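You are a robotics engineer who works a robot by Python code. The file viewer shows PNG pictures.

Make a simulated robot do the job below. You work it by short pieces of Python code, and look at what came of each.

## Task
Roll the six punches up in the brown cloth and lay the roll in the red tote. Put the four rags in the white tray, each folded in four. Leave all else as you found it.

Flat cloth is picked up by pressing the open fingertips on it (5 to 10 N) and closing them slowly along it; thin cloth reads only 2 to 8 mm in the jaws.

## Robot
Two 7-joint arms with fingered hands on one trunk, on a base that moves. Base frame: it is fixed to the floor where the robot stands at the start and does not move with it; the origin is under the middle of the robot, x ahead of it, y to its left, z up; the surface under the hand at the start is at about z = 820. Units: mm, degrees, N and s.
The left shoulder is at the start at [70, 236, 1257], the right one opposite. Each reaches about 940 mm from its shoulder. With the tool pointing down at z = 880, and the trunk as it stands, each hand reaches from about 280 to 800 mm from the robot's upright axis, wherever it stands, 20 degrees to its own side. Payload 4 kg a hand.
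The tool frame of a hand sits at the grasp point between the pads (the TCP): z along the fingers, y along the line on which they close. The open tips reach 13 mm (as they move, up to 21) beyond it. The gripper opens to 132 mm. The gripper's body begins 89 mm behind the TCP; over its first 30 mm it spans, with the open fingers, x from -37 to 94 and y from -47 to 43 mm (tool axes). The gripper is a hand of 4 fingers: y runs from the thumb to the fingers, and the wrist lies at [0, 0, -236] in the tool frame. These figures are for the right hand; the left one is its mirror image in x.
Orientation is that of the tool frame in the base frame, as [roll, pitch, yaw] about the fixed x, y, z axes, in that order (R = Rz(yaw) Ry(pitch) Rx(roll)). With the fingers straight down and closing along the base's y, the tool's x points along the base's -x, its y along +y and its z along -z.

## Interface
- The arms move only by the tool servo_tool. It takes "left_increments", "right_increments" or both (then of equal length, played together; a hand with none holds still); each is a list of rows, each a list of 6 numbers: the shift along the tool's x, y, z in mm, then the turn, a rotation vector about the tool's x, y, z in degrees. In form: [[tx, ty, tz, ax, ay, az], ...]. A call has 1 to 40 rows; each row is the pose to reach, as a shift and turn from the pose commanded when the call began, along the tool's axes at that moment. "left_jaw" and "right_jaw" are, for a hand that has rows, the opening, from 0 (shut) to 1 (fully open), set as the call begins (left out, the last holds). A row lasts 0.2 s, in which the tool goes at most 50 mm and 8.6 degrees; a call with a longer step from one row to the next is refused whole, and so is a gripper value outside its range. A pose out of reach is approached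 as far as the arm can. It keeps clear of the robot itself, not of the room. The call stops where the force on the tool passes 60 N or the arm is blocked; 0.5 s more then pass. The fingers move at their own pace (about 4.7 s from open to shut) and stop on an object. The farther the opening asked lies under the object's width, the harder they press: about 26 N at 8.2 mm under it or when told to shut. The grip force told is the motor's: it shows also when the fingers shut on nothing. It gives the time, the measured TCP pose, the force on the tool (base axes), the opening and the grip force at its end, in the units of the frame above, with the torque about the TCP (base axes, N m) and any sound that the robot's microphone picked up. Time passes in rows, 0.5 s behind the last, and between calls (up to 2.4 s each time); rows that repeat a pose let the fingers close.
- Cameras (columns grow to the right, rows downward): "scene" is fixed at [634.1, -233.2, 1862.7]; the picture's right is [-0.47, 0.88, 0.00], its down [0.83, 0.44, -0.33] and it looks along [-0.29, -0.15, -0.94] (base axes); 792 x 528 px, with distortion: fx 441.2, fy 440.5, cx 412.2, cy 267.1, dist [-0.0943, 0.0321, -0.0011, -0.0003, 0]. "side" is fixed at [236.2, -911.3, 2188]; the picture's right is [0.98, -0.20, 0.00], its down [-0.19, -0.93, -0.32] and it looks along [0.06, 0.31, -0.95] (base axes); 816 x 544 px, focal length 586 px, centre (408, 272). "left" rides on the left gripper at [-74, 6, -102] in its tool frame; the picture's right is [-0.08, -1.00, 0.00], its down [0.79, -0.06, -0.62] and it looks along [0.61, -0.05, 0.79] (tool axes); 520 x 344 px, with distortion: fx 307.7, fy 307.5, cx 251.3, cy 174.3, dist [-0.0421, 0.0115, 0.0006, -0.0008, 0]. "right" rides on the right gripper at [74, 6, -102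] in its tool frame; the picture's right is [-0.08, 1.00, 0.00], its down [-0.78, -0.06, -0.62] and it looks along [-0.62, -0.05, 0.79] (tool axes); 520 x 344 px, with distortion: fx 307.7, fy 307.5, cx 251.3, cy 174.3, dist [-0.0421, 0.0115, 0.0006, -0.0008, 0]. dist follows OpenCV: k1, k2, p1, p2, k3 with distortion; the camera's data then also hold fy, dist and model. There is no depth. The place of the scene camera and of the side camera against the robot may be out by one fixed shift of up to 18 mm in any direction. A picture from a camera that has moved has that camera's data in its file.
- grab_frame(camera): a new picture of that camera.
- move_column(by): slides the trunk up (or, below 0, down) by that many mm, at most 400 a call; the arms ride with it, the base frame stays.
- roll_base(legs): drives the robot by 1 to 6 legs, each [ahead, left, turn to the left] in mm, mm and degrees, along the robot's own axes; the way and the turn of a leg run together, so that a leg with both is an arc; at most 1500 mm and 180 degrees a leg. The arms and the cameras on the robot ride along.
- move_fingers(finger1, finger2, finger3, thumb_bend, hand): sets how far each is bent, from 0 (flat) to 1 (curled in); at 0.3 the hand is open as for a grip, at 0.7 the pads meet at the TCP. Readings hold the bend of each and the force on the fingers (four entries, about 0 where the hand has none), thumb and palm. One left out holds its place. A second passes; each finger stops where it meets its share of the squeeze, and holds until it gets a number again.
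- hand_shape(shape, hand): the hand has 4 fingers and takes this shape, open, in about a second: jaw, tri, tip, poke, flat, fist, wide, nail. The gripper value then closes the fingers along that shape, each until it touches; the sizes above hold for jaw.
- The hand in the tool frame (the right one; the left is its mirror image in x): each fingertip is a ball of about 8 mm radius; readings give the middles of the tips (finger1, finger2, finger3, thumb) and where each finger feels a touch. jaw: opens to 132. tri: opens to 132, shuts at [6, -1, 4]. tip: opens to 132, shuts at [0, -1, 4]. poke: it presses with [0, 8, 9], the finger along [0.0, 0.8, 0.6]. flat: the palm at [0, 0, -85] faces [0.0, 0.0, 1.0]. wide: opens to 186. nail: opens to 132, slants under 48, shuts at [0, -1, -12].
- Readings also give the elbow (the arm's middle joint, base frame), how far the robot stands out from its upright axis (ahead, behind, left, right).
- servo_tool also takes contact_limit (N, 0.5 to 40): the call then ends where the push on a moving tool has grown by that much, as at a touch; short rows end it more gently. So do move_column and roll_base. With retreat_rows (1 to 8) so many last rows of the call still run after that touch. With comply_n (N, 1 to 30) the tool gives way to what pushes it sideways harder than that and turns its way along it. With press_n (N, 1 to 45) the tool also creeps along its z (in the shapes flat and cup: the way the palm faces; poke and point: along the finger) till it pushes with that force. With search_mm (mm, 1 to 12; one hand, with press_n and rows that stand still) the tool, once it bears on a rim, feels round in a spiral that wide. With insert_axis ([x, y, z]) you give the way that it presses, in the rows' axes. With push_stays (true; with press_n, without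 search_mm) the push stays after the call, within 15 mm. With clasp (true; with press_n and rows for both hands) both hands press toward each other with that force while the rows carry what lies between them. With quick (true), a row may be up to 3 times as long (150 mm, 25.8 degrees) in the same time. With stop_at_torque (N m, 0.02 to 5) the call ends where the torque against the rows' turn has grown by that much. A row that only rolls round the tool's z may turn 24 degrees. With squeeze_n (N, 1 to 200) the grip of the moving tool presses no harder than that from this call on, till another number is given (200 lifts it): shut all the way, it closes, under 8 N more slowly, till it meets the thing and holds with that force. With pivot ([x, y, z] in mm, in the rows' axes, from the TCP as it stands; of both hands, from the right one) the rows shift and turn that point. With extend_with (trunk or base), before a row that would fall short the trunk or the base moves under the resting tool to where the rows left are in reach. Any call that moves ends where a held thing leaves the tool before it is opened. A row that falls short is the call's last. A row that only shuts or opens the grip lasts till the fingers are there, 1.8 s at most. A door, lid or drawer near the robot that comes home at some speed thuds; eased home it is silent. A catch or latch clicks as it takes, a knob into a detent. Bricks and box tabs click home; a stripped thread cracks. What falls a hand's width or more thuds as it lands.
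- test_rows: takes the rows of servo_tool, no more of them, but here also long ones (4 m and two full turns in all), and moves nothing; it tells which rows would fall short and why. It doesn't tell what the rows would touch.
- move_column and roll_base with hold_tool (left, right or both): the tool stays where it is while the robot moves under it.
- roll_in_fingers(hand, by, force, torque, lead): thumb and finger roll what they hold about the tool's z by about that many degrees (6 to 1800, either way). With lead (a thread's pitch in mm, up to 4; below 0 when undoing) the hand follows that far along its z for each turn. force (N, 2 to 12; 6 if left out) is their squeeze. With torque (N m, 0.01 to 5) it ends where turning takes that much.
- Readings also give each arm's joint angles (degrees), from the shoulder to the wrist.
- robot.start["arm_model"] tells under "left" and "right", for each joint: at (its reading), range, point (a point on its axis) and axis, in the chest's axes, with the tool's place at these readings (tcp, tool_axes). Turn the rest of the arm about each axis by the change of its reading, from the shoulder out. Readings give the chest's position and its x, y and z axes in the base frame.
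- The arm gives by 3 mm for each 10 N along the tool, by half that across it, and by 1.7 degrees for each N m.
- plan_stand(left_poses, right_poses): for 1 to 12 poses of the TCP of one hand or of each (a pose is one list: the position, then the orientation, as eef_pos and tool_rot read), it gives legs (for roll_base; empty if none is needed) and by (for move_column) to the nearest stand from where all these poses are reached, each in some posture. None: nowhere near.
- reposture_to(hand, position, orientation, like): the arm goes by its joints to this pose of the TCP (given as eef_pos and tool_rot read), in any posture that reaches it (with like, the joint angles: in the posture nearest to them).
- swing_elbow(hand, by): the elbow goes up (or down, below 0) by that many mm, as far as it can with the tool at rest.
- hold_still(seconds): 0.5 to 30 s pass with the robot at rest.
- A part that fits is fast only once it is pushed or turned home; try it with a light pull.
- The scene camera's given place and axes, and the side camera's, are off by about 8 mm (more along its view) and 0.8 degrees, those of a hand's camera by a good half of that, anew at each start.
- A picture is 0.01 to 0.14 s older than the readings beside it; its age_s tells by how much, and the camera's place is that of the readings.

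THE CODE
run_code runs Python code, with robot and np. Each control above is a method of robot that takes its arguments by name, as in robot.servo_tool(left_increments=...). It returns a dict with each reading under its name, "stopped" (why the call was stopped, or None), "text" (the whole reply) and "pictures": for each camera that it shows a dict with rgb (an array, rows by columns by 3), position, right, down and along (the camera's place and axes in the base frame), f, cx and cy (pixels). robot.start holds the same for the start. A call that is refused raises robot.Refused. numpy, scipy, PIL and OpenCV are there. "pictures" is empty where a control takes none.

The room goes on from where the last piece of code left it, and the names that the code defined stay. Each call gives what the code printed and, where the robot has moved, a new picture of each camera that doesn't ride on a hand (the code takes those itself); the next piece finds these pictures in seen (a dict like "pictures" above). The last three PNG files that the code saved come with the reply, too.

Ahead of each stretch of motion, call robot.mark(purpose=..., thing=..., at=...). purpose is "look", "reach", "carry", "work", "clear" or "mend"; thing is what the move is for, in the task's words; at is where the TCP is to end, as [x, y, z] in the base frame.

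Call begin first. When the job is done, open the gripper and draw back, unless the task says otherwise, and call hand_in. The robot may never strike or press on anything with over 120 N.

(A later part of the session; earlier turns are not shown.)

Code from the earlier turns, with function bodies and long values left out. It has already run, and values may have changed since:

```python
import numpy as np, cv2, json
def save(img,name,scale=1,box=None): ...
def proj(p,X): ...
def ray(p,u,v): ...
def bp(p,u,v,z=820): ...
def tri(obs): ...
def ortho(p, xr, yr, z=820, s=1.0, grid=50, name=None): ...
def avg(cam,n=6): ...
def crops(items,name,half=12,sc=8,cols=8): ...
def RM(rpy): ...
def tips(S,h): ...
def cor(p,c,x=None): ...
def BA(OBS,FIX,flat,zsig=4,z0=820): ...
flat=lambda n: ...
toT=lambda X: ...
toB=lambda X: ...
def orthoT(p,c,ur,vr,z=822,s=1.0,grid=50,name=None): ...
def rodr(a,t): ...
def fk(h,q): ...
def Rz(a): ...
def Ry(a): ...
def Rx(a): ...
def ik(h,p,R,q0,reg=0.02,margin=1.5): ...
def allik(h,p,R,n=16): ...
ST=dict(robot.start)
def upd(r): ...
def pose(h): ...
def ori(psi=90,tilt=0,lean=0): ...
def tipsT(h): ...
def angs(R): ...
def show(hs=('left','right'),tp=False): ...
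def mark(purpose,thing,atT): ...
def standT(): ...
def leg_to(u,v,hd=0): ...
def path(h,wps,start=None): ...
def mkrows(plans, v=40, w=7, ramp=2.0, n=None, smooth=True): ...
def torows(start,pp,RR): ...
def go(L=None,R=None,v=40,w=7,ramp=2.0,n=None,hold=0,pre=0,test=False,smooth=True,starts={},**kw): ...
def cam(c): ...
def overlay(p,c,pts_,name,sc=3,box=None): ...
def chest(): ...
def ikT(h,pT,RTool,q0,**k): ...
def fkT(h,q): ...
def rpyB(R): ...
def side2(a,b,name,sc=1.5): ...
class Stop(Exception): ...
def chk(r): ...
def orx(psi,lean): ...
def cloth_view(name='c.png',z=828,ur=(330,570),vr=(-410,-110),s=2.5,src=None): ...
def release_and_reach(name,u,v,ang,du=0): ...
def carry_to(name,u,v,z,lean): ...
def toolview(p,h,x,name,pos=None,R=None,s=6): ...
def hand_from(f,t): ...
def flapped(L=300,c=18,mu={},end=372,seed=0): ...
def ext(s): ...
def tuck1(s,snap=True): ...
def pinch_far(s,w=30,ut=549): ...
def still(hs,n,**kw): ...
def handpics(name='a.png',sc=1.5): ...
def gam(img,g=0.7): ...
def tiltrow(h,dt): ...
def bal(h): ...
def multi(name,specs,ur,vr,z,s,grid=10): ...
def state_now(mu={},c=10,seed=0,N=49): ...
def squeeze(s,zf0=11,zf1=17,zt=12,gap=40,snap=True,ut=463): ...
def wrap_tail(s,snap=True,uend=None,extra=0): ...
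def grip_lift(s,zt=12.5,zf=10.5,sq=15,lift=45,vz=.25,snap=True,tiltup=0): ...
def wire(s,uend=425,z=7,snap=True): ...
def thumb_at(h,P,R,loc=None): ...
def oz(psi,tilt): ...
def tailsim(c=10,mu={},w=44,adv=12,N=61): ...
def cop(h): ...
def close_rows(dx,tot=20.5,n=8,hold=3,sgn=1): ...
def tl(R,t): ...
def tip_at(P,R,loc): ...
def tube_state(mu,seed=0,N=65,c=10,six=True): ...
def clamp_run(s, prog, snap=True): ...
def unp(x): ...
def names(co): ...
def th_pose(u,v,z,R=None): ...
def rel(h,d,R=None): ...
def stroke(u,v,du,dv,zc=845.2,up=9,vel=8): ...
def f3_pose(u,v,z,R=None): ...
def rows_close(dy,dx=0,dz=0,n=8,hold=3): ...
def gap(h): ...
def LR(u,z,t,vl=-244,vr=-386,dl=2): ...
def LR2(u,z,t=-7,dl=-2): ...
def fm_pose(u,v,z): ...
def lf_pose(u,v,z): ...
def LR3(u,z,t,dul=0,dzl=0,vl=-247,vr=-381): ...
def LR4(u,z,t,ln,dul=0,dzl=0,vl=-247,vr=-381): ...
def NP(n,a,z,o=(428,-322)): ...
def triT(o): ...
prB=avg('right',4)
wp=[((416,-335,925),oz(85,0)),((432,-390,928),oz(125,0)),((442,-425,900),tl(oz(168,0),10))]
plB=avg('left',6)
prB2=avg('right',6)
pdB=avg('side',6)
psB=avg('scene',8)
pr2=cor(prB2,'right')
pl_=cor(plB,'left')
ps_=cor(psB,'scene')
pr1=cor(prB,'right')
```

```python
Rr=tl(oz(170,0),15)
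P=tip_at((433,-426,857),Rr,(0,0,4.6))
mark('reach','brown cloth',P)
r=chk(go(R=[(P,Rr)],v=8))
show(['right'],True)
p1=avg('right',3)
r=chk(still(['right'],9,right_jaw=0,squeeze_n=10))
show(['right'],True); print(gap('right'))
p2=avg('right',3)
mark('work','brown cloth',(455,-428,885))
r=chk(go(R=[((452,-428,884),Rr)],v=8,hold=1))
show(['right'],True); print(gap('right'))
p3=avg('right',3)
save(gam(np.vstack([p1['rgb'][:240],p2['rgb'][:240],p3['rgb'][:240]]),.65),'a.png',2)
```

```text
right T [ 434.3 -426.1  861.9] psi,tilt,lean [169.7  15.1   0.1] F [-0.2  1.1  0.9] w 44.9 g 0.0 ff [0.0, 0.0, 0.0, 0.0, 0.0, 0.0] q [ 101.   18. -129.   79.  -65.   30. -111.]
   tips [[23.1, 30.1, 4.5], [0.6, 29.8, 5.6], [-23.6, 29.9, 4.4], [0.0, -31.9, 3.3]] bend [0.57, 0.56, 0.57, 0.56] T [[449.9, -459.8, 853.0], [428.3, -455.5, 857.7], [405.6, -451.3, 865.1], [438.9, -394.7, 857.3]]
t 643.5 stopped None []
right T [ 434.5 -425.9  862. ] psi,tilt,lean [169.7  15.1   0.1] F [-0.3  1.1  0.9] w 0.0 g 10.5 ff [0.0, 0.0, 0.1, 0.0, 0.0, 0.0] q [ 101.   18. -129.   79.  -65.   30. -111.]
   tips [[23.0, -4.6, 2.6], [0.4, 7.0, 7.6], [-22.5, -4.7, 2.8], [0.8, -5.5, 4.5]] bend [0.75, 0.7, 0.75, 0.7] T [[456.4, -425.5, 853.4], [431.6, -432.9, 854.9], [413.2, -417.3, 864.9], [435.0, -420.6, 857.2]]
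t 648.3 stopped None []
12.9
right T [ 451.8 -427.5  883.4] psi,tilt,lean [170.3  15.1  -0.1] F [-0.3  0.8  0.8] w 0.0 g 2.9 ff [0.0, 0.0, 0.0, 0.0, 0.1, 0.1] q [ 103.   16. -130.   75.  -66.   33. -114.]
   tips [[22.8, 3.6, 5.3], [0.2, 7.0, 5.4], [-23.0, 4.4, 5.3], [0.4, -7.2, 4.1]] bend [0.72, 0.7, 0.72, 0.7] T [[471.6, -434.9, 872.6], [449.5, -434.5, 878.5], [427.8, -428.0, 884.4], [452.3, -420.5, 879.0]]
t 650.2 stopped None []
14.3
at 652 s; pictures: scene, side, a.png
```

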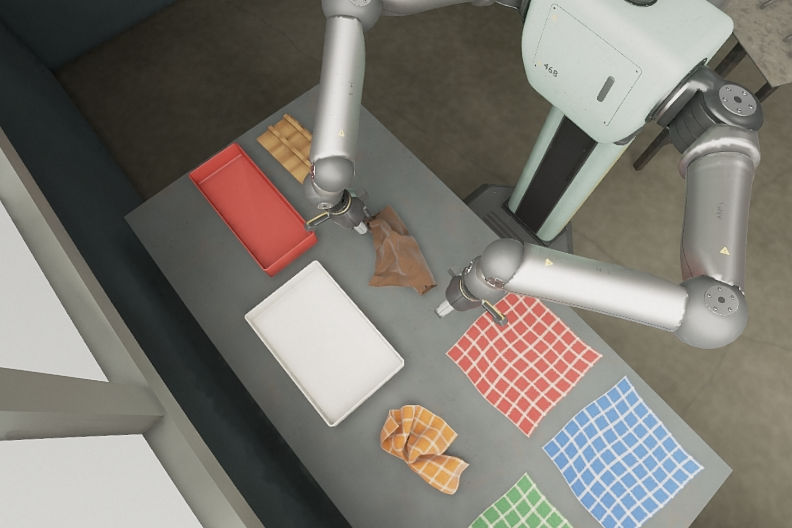

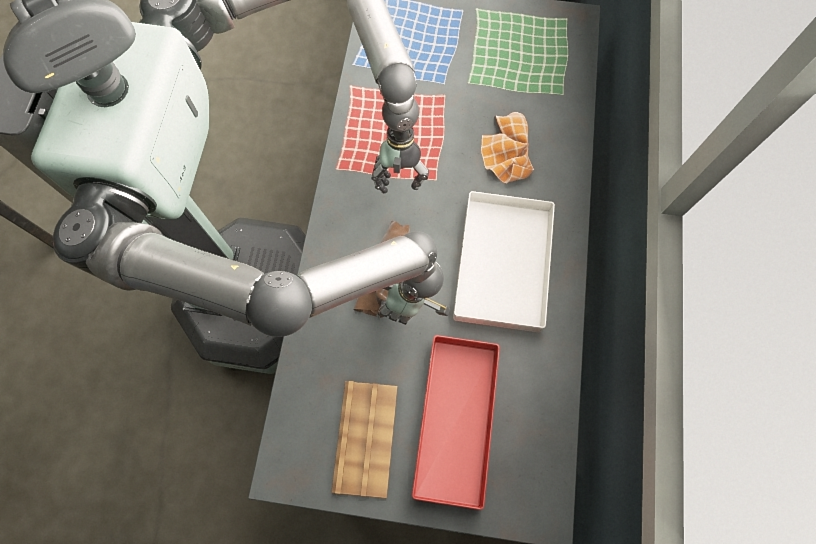

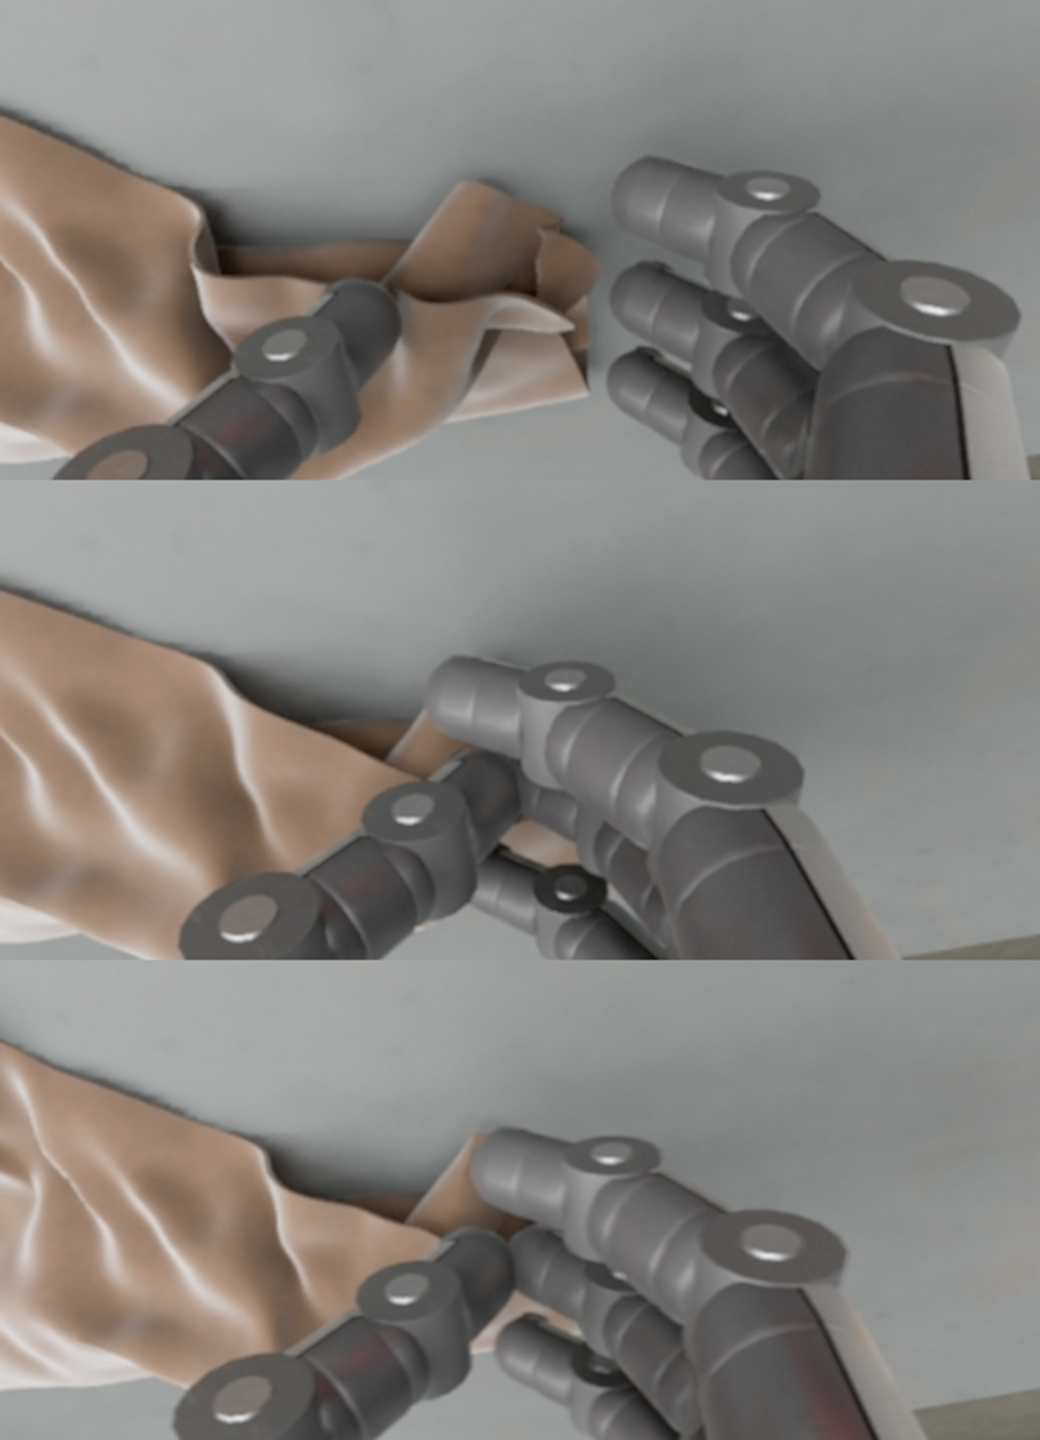

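```python
mark('mend','brown cloth',(452,-424,884))
r=chk(go(R=[((452,-424,884),Rr)],n=7,right_jaw=0.34))
plB=avg('left',6); prB2=avg('right',6); psB=avg('scene',8)
save(gam(prB2['rgb'],.65),'a.png',3)
save(gam(plB['rgb'],.6),'c.png',8,box=(170,200,330,320))
save(gam(np.hstack([p1['rgb'][60:220,180:340],prB2['rgb'][60:220,180:340]]),.55),'b.png',5)
```

```text
at 654 s; pictures: scene, side, a.png, c.png, b.png
```

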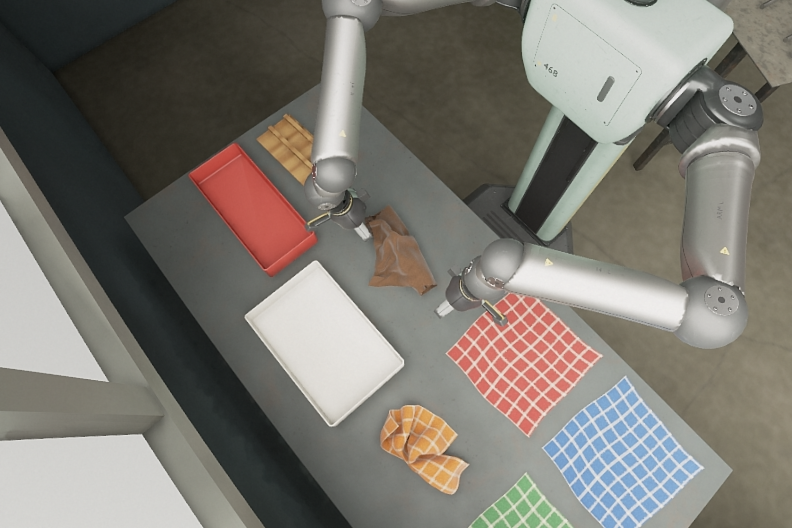

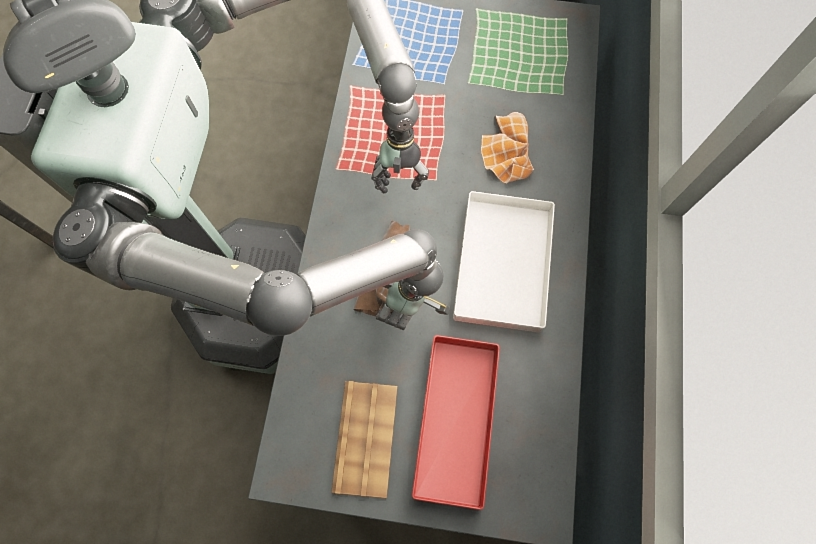

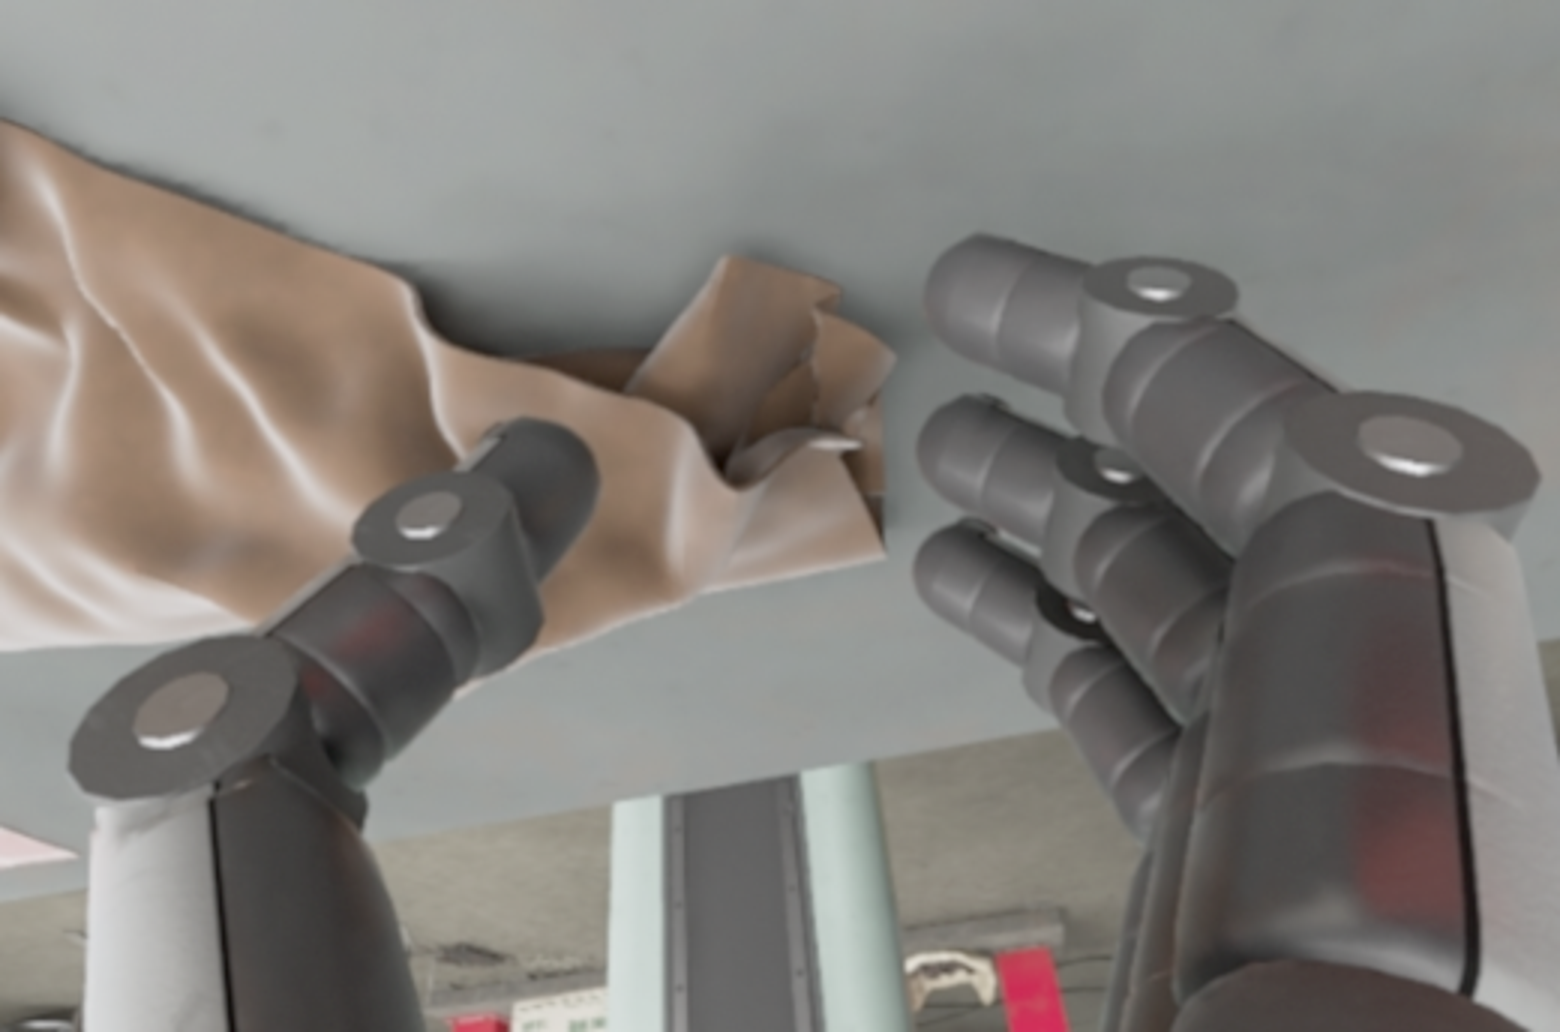

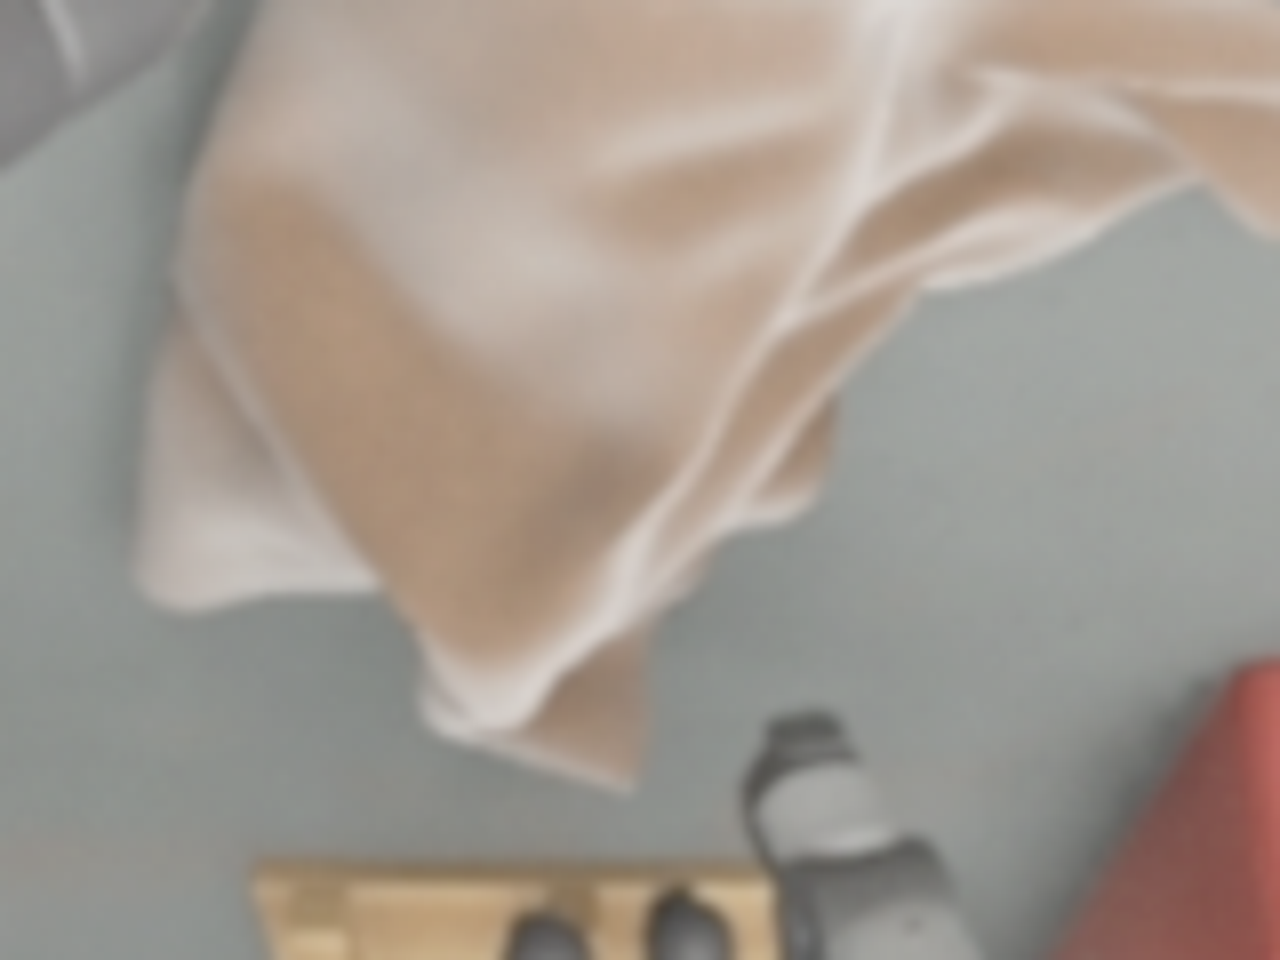

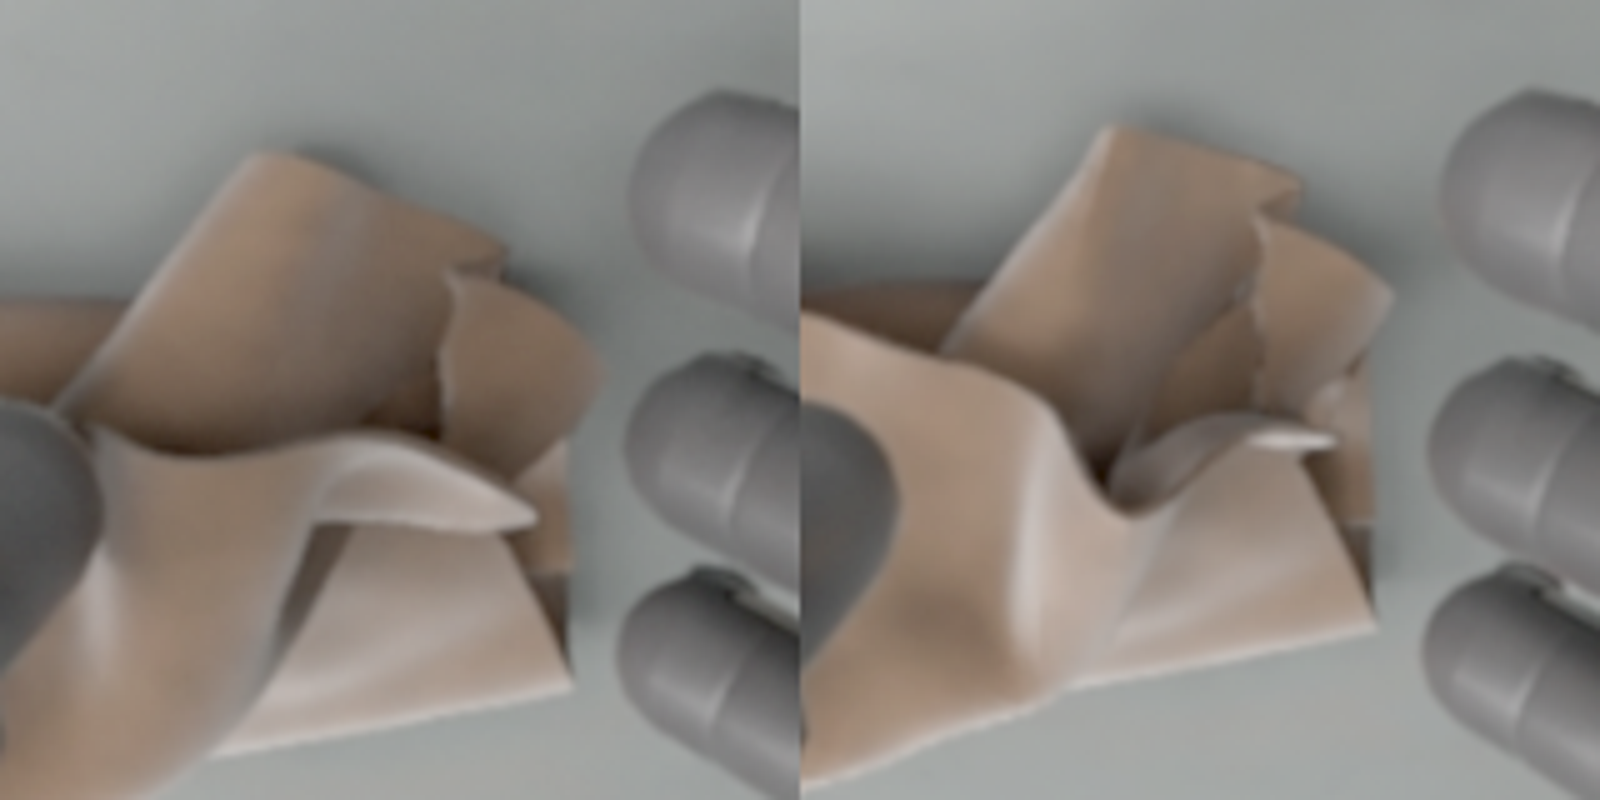

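```python
multi('c.png',[(prB2,'right'),(psB,'scene'),(p1,'right')],(350,540),(-470,-190),824,3.2,grid=10)
pr2=cor(prB2,'right'); ps_=cor(psB,'scene')
save(gam(psB['rgb'],.6),'b.png',14,box=(350,195,415,255))
```

```text
at 654 s; pictures: c.png, b.png
```

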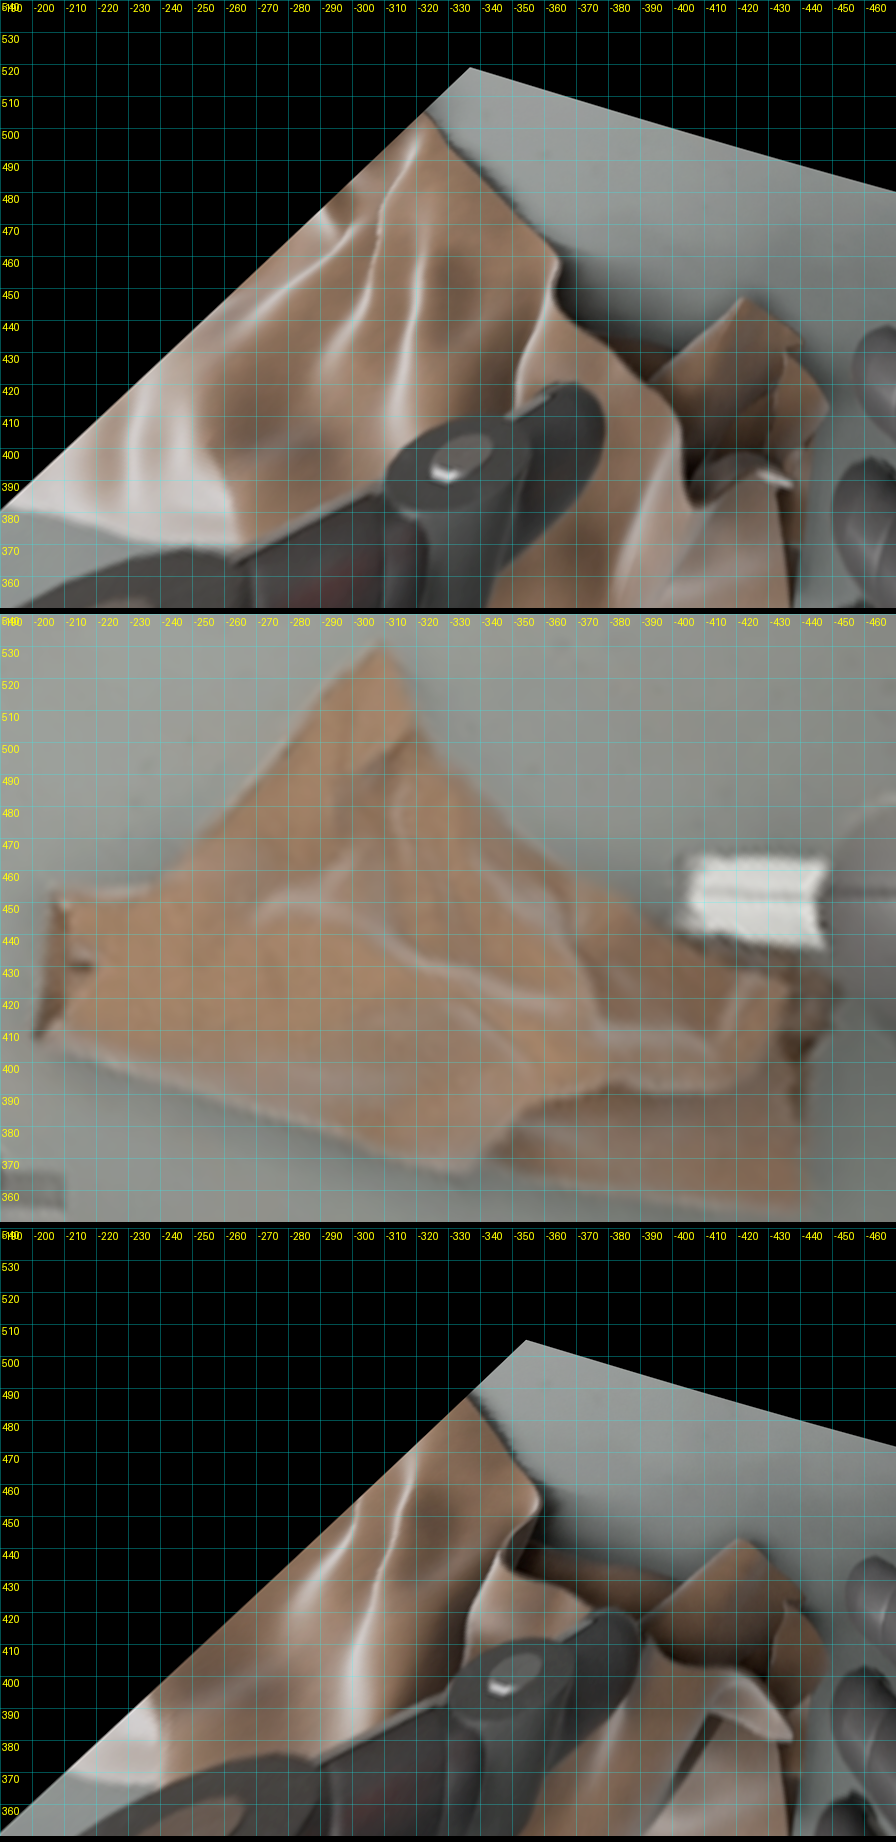

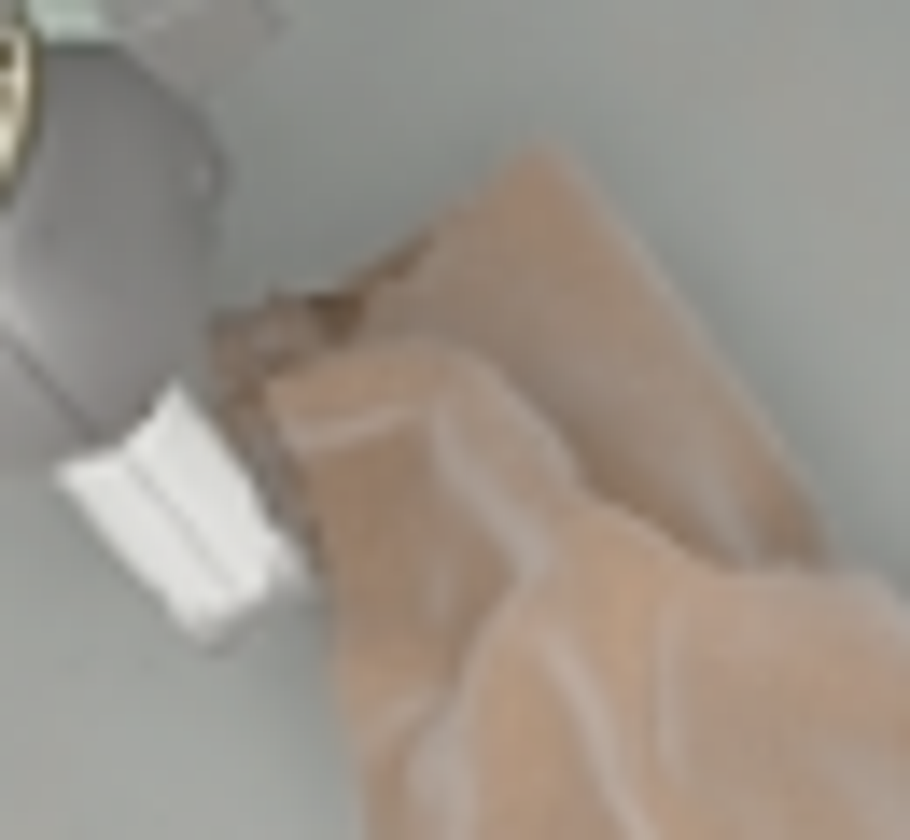

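```python
RrT=Rx(6)@oz(79,8); RlT=Rx(-6)@oz(79,8); loc=(0,-75,4.3)
mark('reach','brown cloth',tip_at((434,-424,830),RrT,loc))
wr=[((450,-428,925),tl(oz(160,0),10)),((410,-425,935),oz(115,4)),(tip_at((462,-430,912),RrT,loc),RrT)]
wl=[((422,-170,925),ori(88,0,-10)),((428,-220,930),ori(84,3,-8)),(tip_at((507,-296,905),RlT,loc),RlT)]
go(L=wl,R=wr,v=30,test=True)
r=chk(go(L=wl,R=wr,v=30,right_jaw=1.0,left_jaw=1.0,hold=1))
wr=[(tip_at((458,-429,850),RrT,loc),RrT),(tip_at((444,-426,838),RrT,loc),RrT),(tip_at((434,-424,833),RrT,loc),RrT)]
wl=[(tip_at((507,-301,860),RlT,loc),RlT),(tip_at((507,-301,842),RlT,loc),RlT),(tip_at((507,-301,832),RlT,loc),RlT)]
r=chk(go(L=wl,R=wr,v=[16,8,5]))
r=chk(still(['left','right'],6,press_n=6))
show(tp=True)
handpics('a.png',1.6)
```

```text
16 rows: every row is in reach
left fingertips at the last pose, as now bent (base frame): [[296.0, -374.0, 915.0], [284.0, -394.0, 918.0], [272.0, -413.0, 920.0], [343.0, -430.0, 910.0]]
right fingertips at the last pose, as now bent (base frame): [[186.0, -528.0, 926.0], [199.0, -509.0, 928.0], [210.0, -490.0, 930.0], [252.0, -540.0, 919.0]]
left T [ 433.4 -286.8  838.7] psi,tilt,lean [78.7  7.3 -4.6] F [-0.9 -0.2  5.5] w 131.9 g 0.1 ff [0.0, 0.0, 0.1, 0.0, 0.0, 0.0] q [  92.    2. -115.   71.  -64.   18.  -30.]
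   tips [[-22.7, 73.9, 5.4], [0.1, 75.0, 6.2], [23.9, 73.7, 5.4], [-0.2, -76.2, 2.7]] bend [0.3, 0.3, 0.3, 0.28] T [[365.2, -249.8, 839.1], [359.6, -271.9, 840.8], [356.3, -295.3, 843.9], [507.2, -302.5, 827.7]]
right T [ 360.9 -409.9  844.1] psi,tilt,lean [78.8  7.1  7.6] F [-0.6  0.1  4.8] w 131.9 g 0.1 ff [0.0, 0.1, 0.0, 0.0, 0.0, 0.0] q [  94.   36. -115.  105.  -63.    7.  -12.]
   tips [[23.1, 74.4, 5.1], [0.1, 74.6, 5.3], [-22.3, 74.4, 5.6], [0.0, -76.4, 4.4]] bend [0.3, 0.3, 0.3, 0.28] T [[283.4, -418.6, 847.4], [287.6, -396.1, 849.7], [292.1, -374.2, 851.8], [434.7, -422.8, 828.7]]
t 662.6 stopped None []
at 663 s; pictures: scene, side, a.png
```

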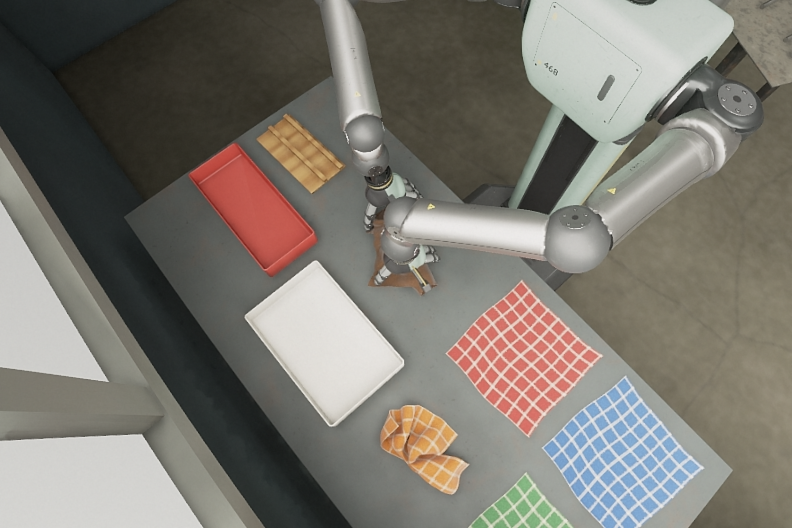

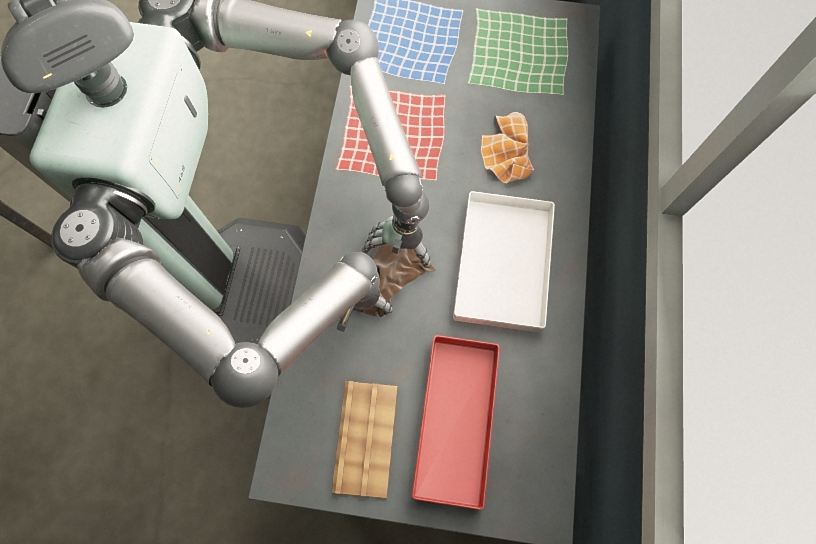

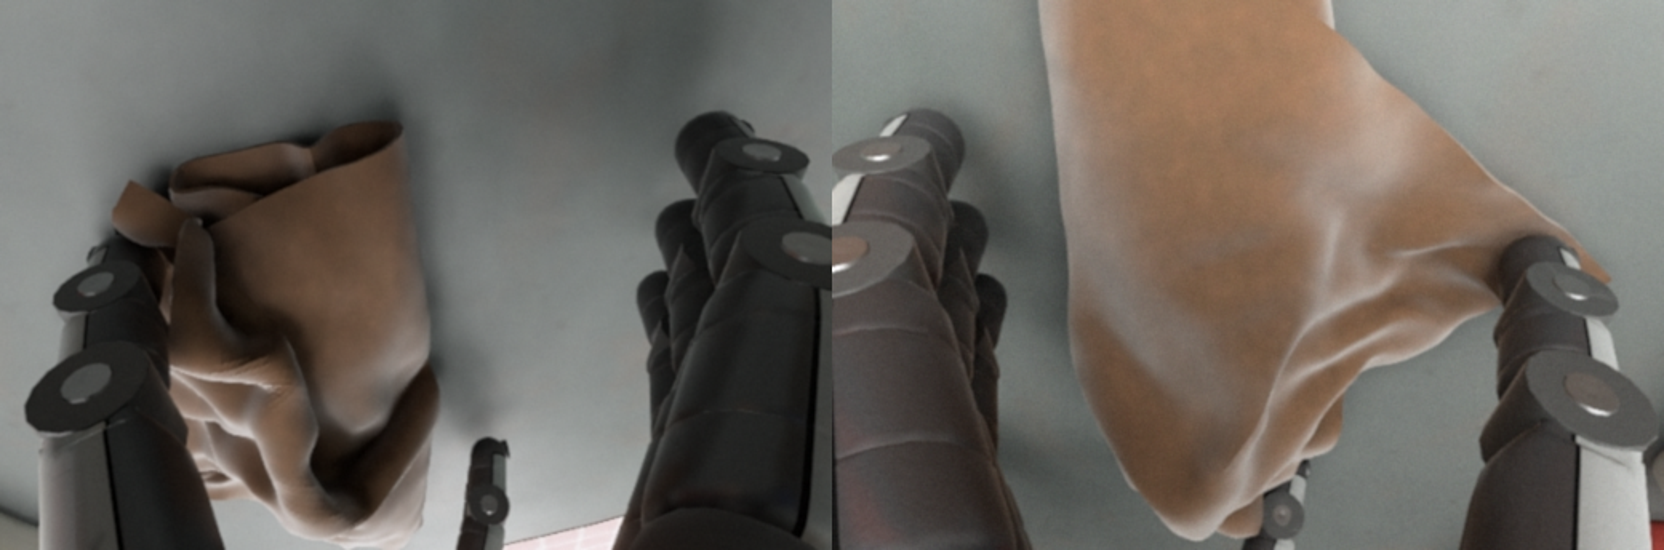

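```python
mark('work','brown cloth',pose('right')[0]+np.array([36,-14,0]))
r=chk(go(L=[rel('left',(-3,62,0))],R=[rel('right',(36,-14,0))],n=9,press_n=6))
show(tp=True)
handpics('a.png',1.6)
psB=avg('scene',4); pdB=avg('side',4)
multi('c.png',[(psB,'scene'),(pdB,'side')],(340,540),(-470,-180),828,3.0,grid=10)
```

```text
left T [ 431.  -226.7  837.4] psi,tilt,lean [78.4  6.8 -4.9] F [-0.1 -1.5  8.4] w 131.9 g 0.1 ff [0.1, 0.0, 0.0, 0.0, 0.0, 0.0] q [  92.   11. -115.   80.  -64.   15.  -32.]
   tips [[-22.7, 73.9, 5.4], [0.1, 75.0, 6.2], [23.9, 73.7, 5.4], [-0.2, -76.2, 2.7]] bend [0.3, 0.3, 0.3, 0.28] T [[363.0, -189.5, 836.9], [357.3, -211.5, 838.7], [353.9, -234.9, 841.9], [504.8, -242.8, 827.2]]
right T [ 397.4 -422.2  842.9] psi,tilt,lean [79.1  6.6  7.7] F [-1.2  1.6  8. ] w 131.9 g 0.1 ff [0.1, 0.0, 0.0, 0.0, 0.2, 0.0] q [  94.   34. -116.   97.  -63.   10.  -18.]
   tips [[23.1, 74.4, 5.1], [0.1, 74.6, 5.3], [-22.3, 74.4, 5.6], [0.0, -76.4, 4.4]] bend [0.3, 0.3, 0.3, 0.28] T [[319.9, -431.3, 845.5], [324.0, -408.8, 847.9], [328.4, -386.9, 850.0], [471.4, -434.8, 828.1]]
t 665.0 stopped None []
at 665 s; pictures: scene, side, a.png, c.png
```

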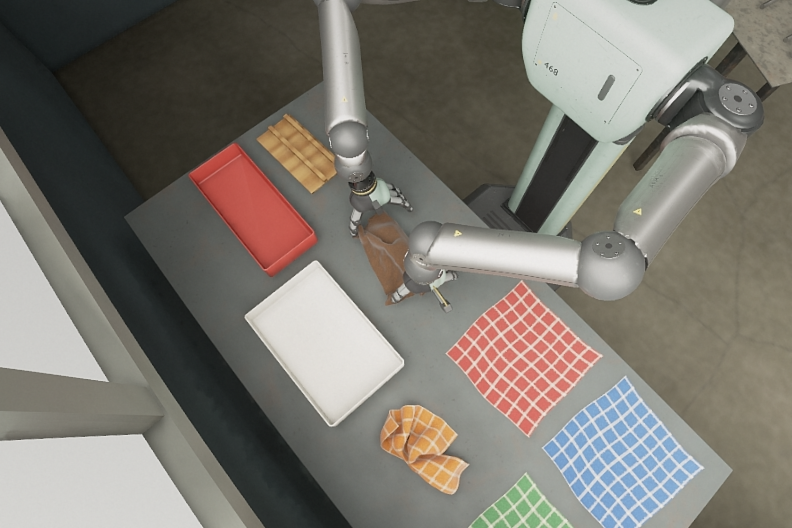

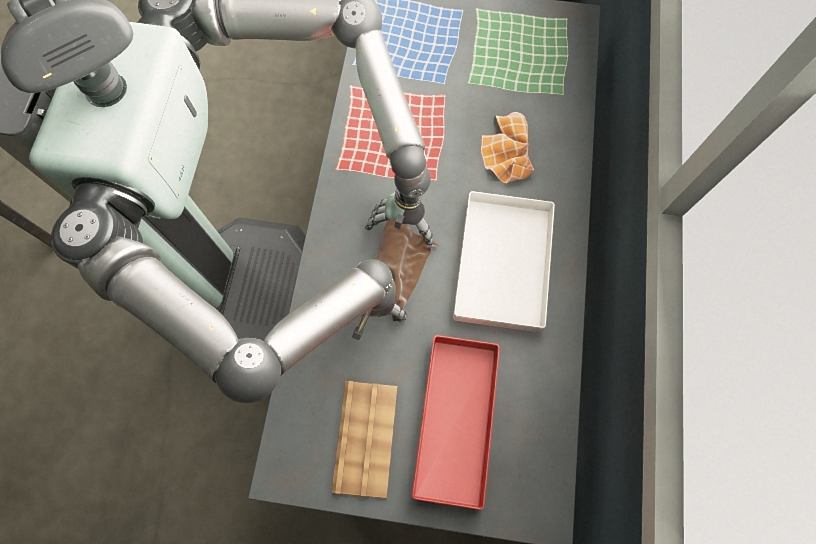

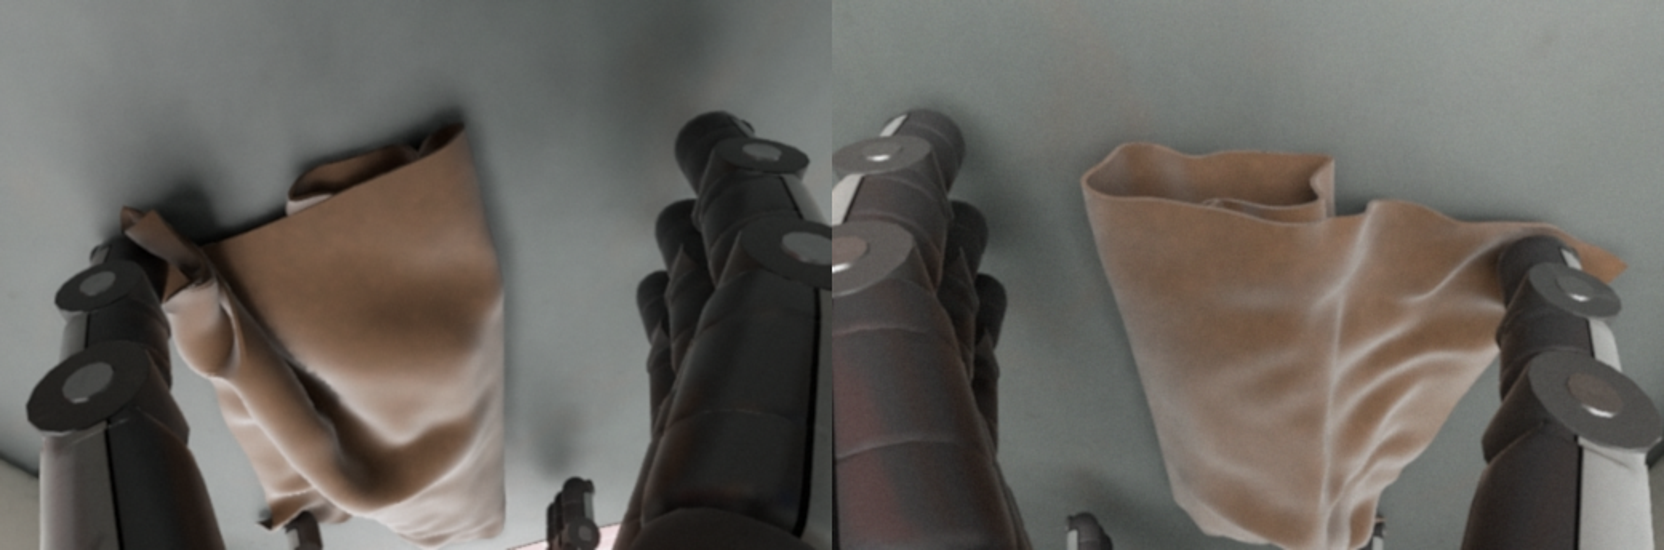

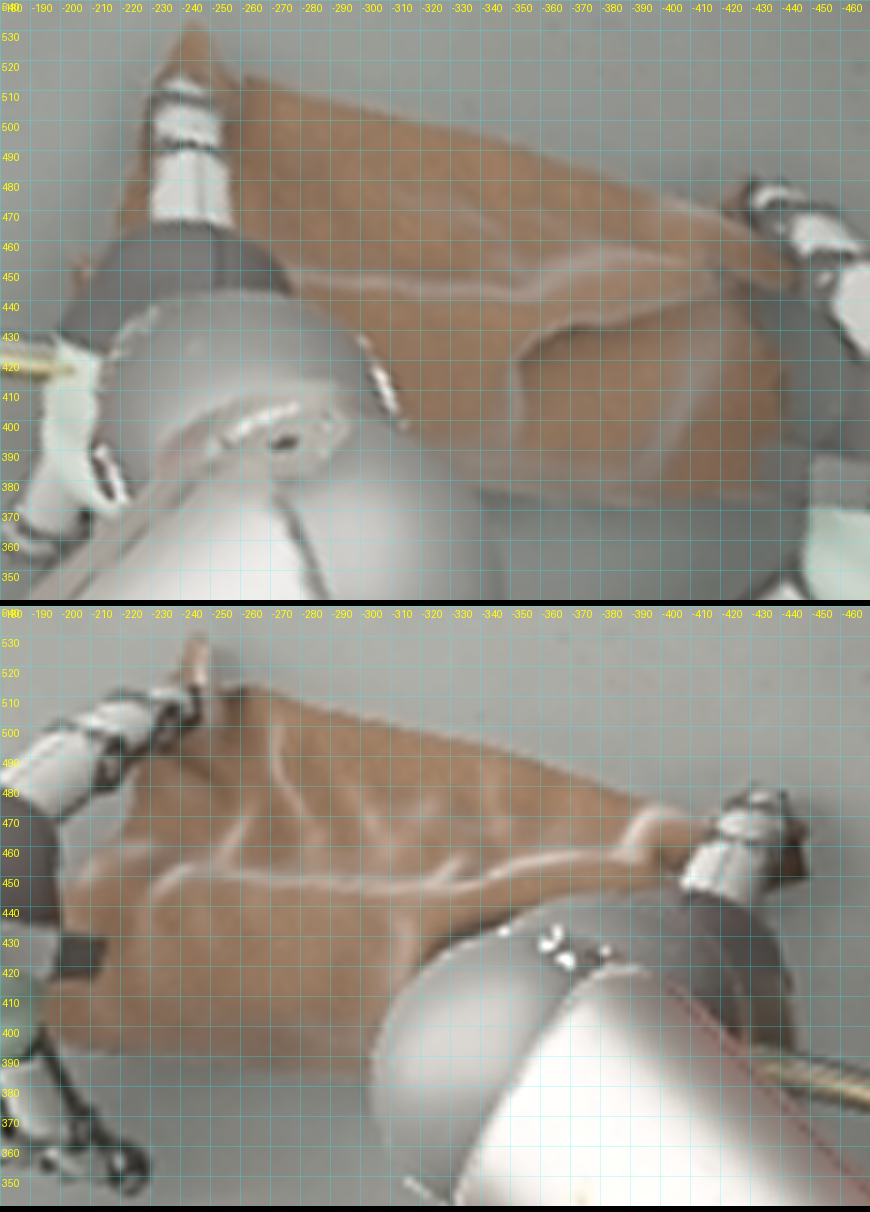

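```python
Rr3=Rx(10)@oz(83,8); Rl3=Rx(-8)@oz(85,0)
mark('reach','brown cloth',tip_at((484,-352,830),Rr3,loc))
wr=[(tip_at((476,-432,848),RrT,loc),RrT),(tip_at((492,-390,850),Rr3,loc),Rr3),(tip_at((484,-356,846),Rr3,loc),Rr3),(tip_at((480,-352,834),Rr3,loc),Rr3)]
wl=[rel('left',(0,2,20)),((430,-212,872),Rl3),((428,-203,882),Rl3),((428,-200,884),Rl3)]
r=chk(go(L=wl,R=wr,v=[10,20,20,8],left_jaw=0.6))
r=chk(still(['right'],4,press_n=6))
print(tipsT('right')[3],toT(ST['right_force']))
mark('work','brown cloth',pose('right')[0]+np.array([20,-2,0]))
r=chk(go(R=[rel('right',(20,-2,0))],n=6,press_n=6))
show()
handpics('a.png',1.6)
psB=avg('scene',4); pdB=avg('side',4); plB=avg('left',4)
multi('c.png',[(psB,'scene'),(pdB,'side'),(plB,'left')],(340,540),(-470,-180),826,3.0,grid=10)
```

```text
[ 480.85481102 -351.65050075  828.4928287 ] [0.14676906 0.47797368 4.5       ]
left T [ 427.7 -198.5  881.2] psi,tilt,lean [85.1  1.2 -7.5] F [-0.3 -0.3  0.5] w 78.2 g 0.1 ff [0.0, 0.0, 0.0, 0.2, 0.0, 0.1] q [  96.   22. -111.   94.  -64.    8.  -22.]
right T [ 425.8 -347.2  844.5] psi,tilt,lean [82.7  8.1 10.9] F [-1.3  0.8  7.7] w 131.6 g 0.0 ff [0.0, 0.1, 0.0, 0.0, 0.1, 0.1] q [  92.   24. -112.   86.  -62.   15.  -20.]
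t 671.0 stopped None []
at 672 s; pictures: scene, side, a.png, c.png
```

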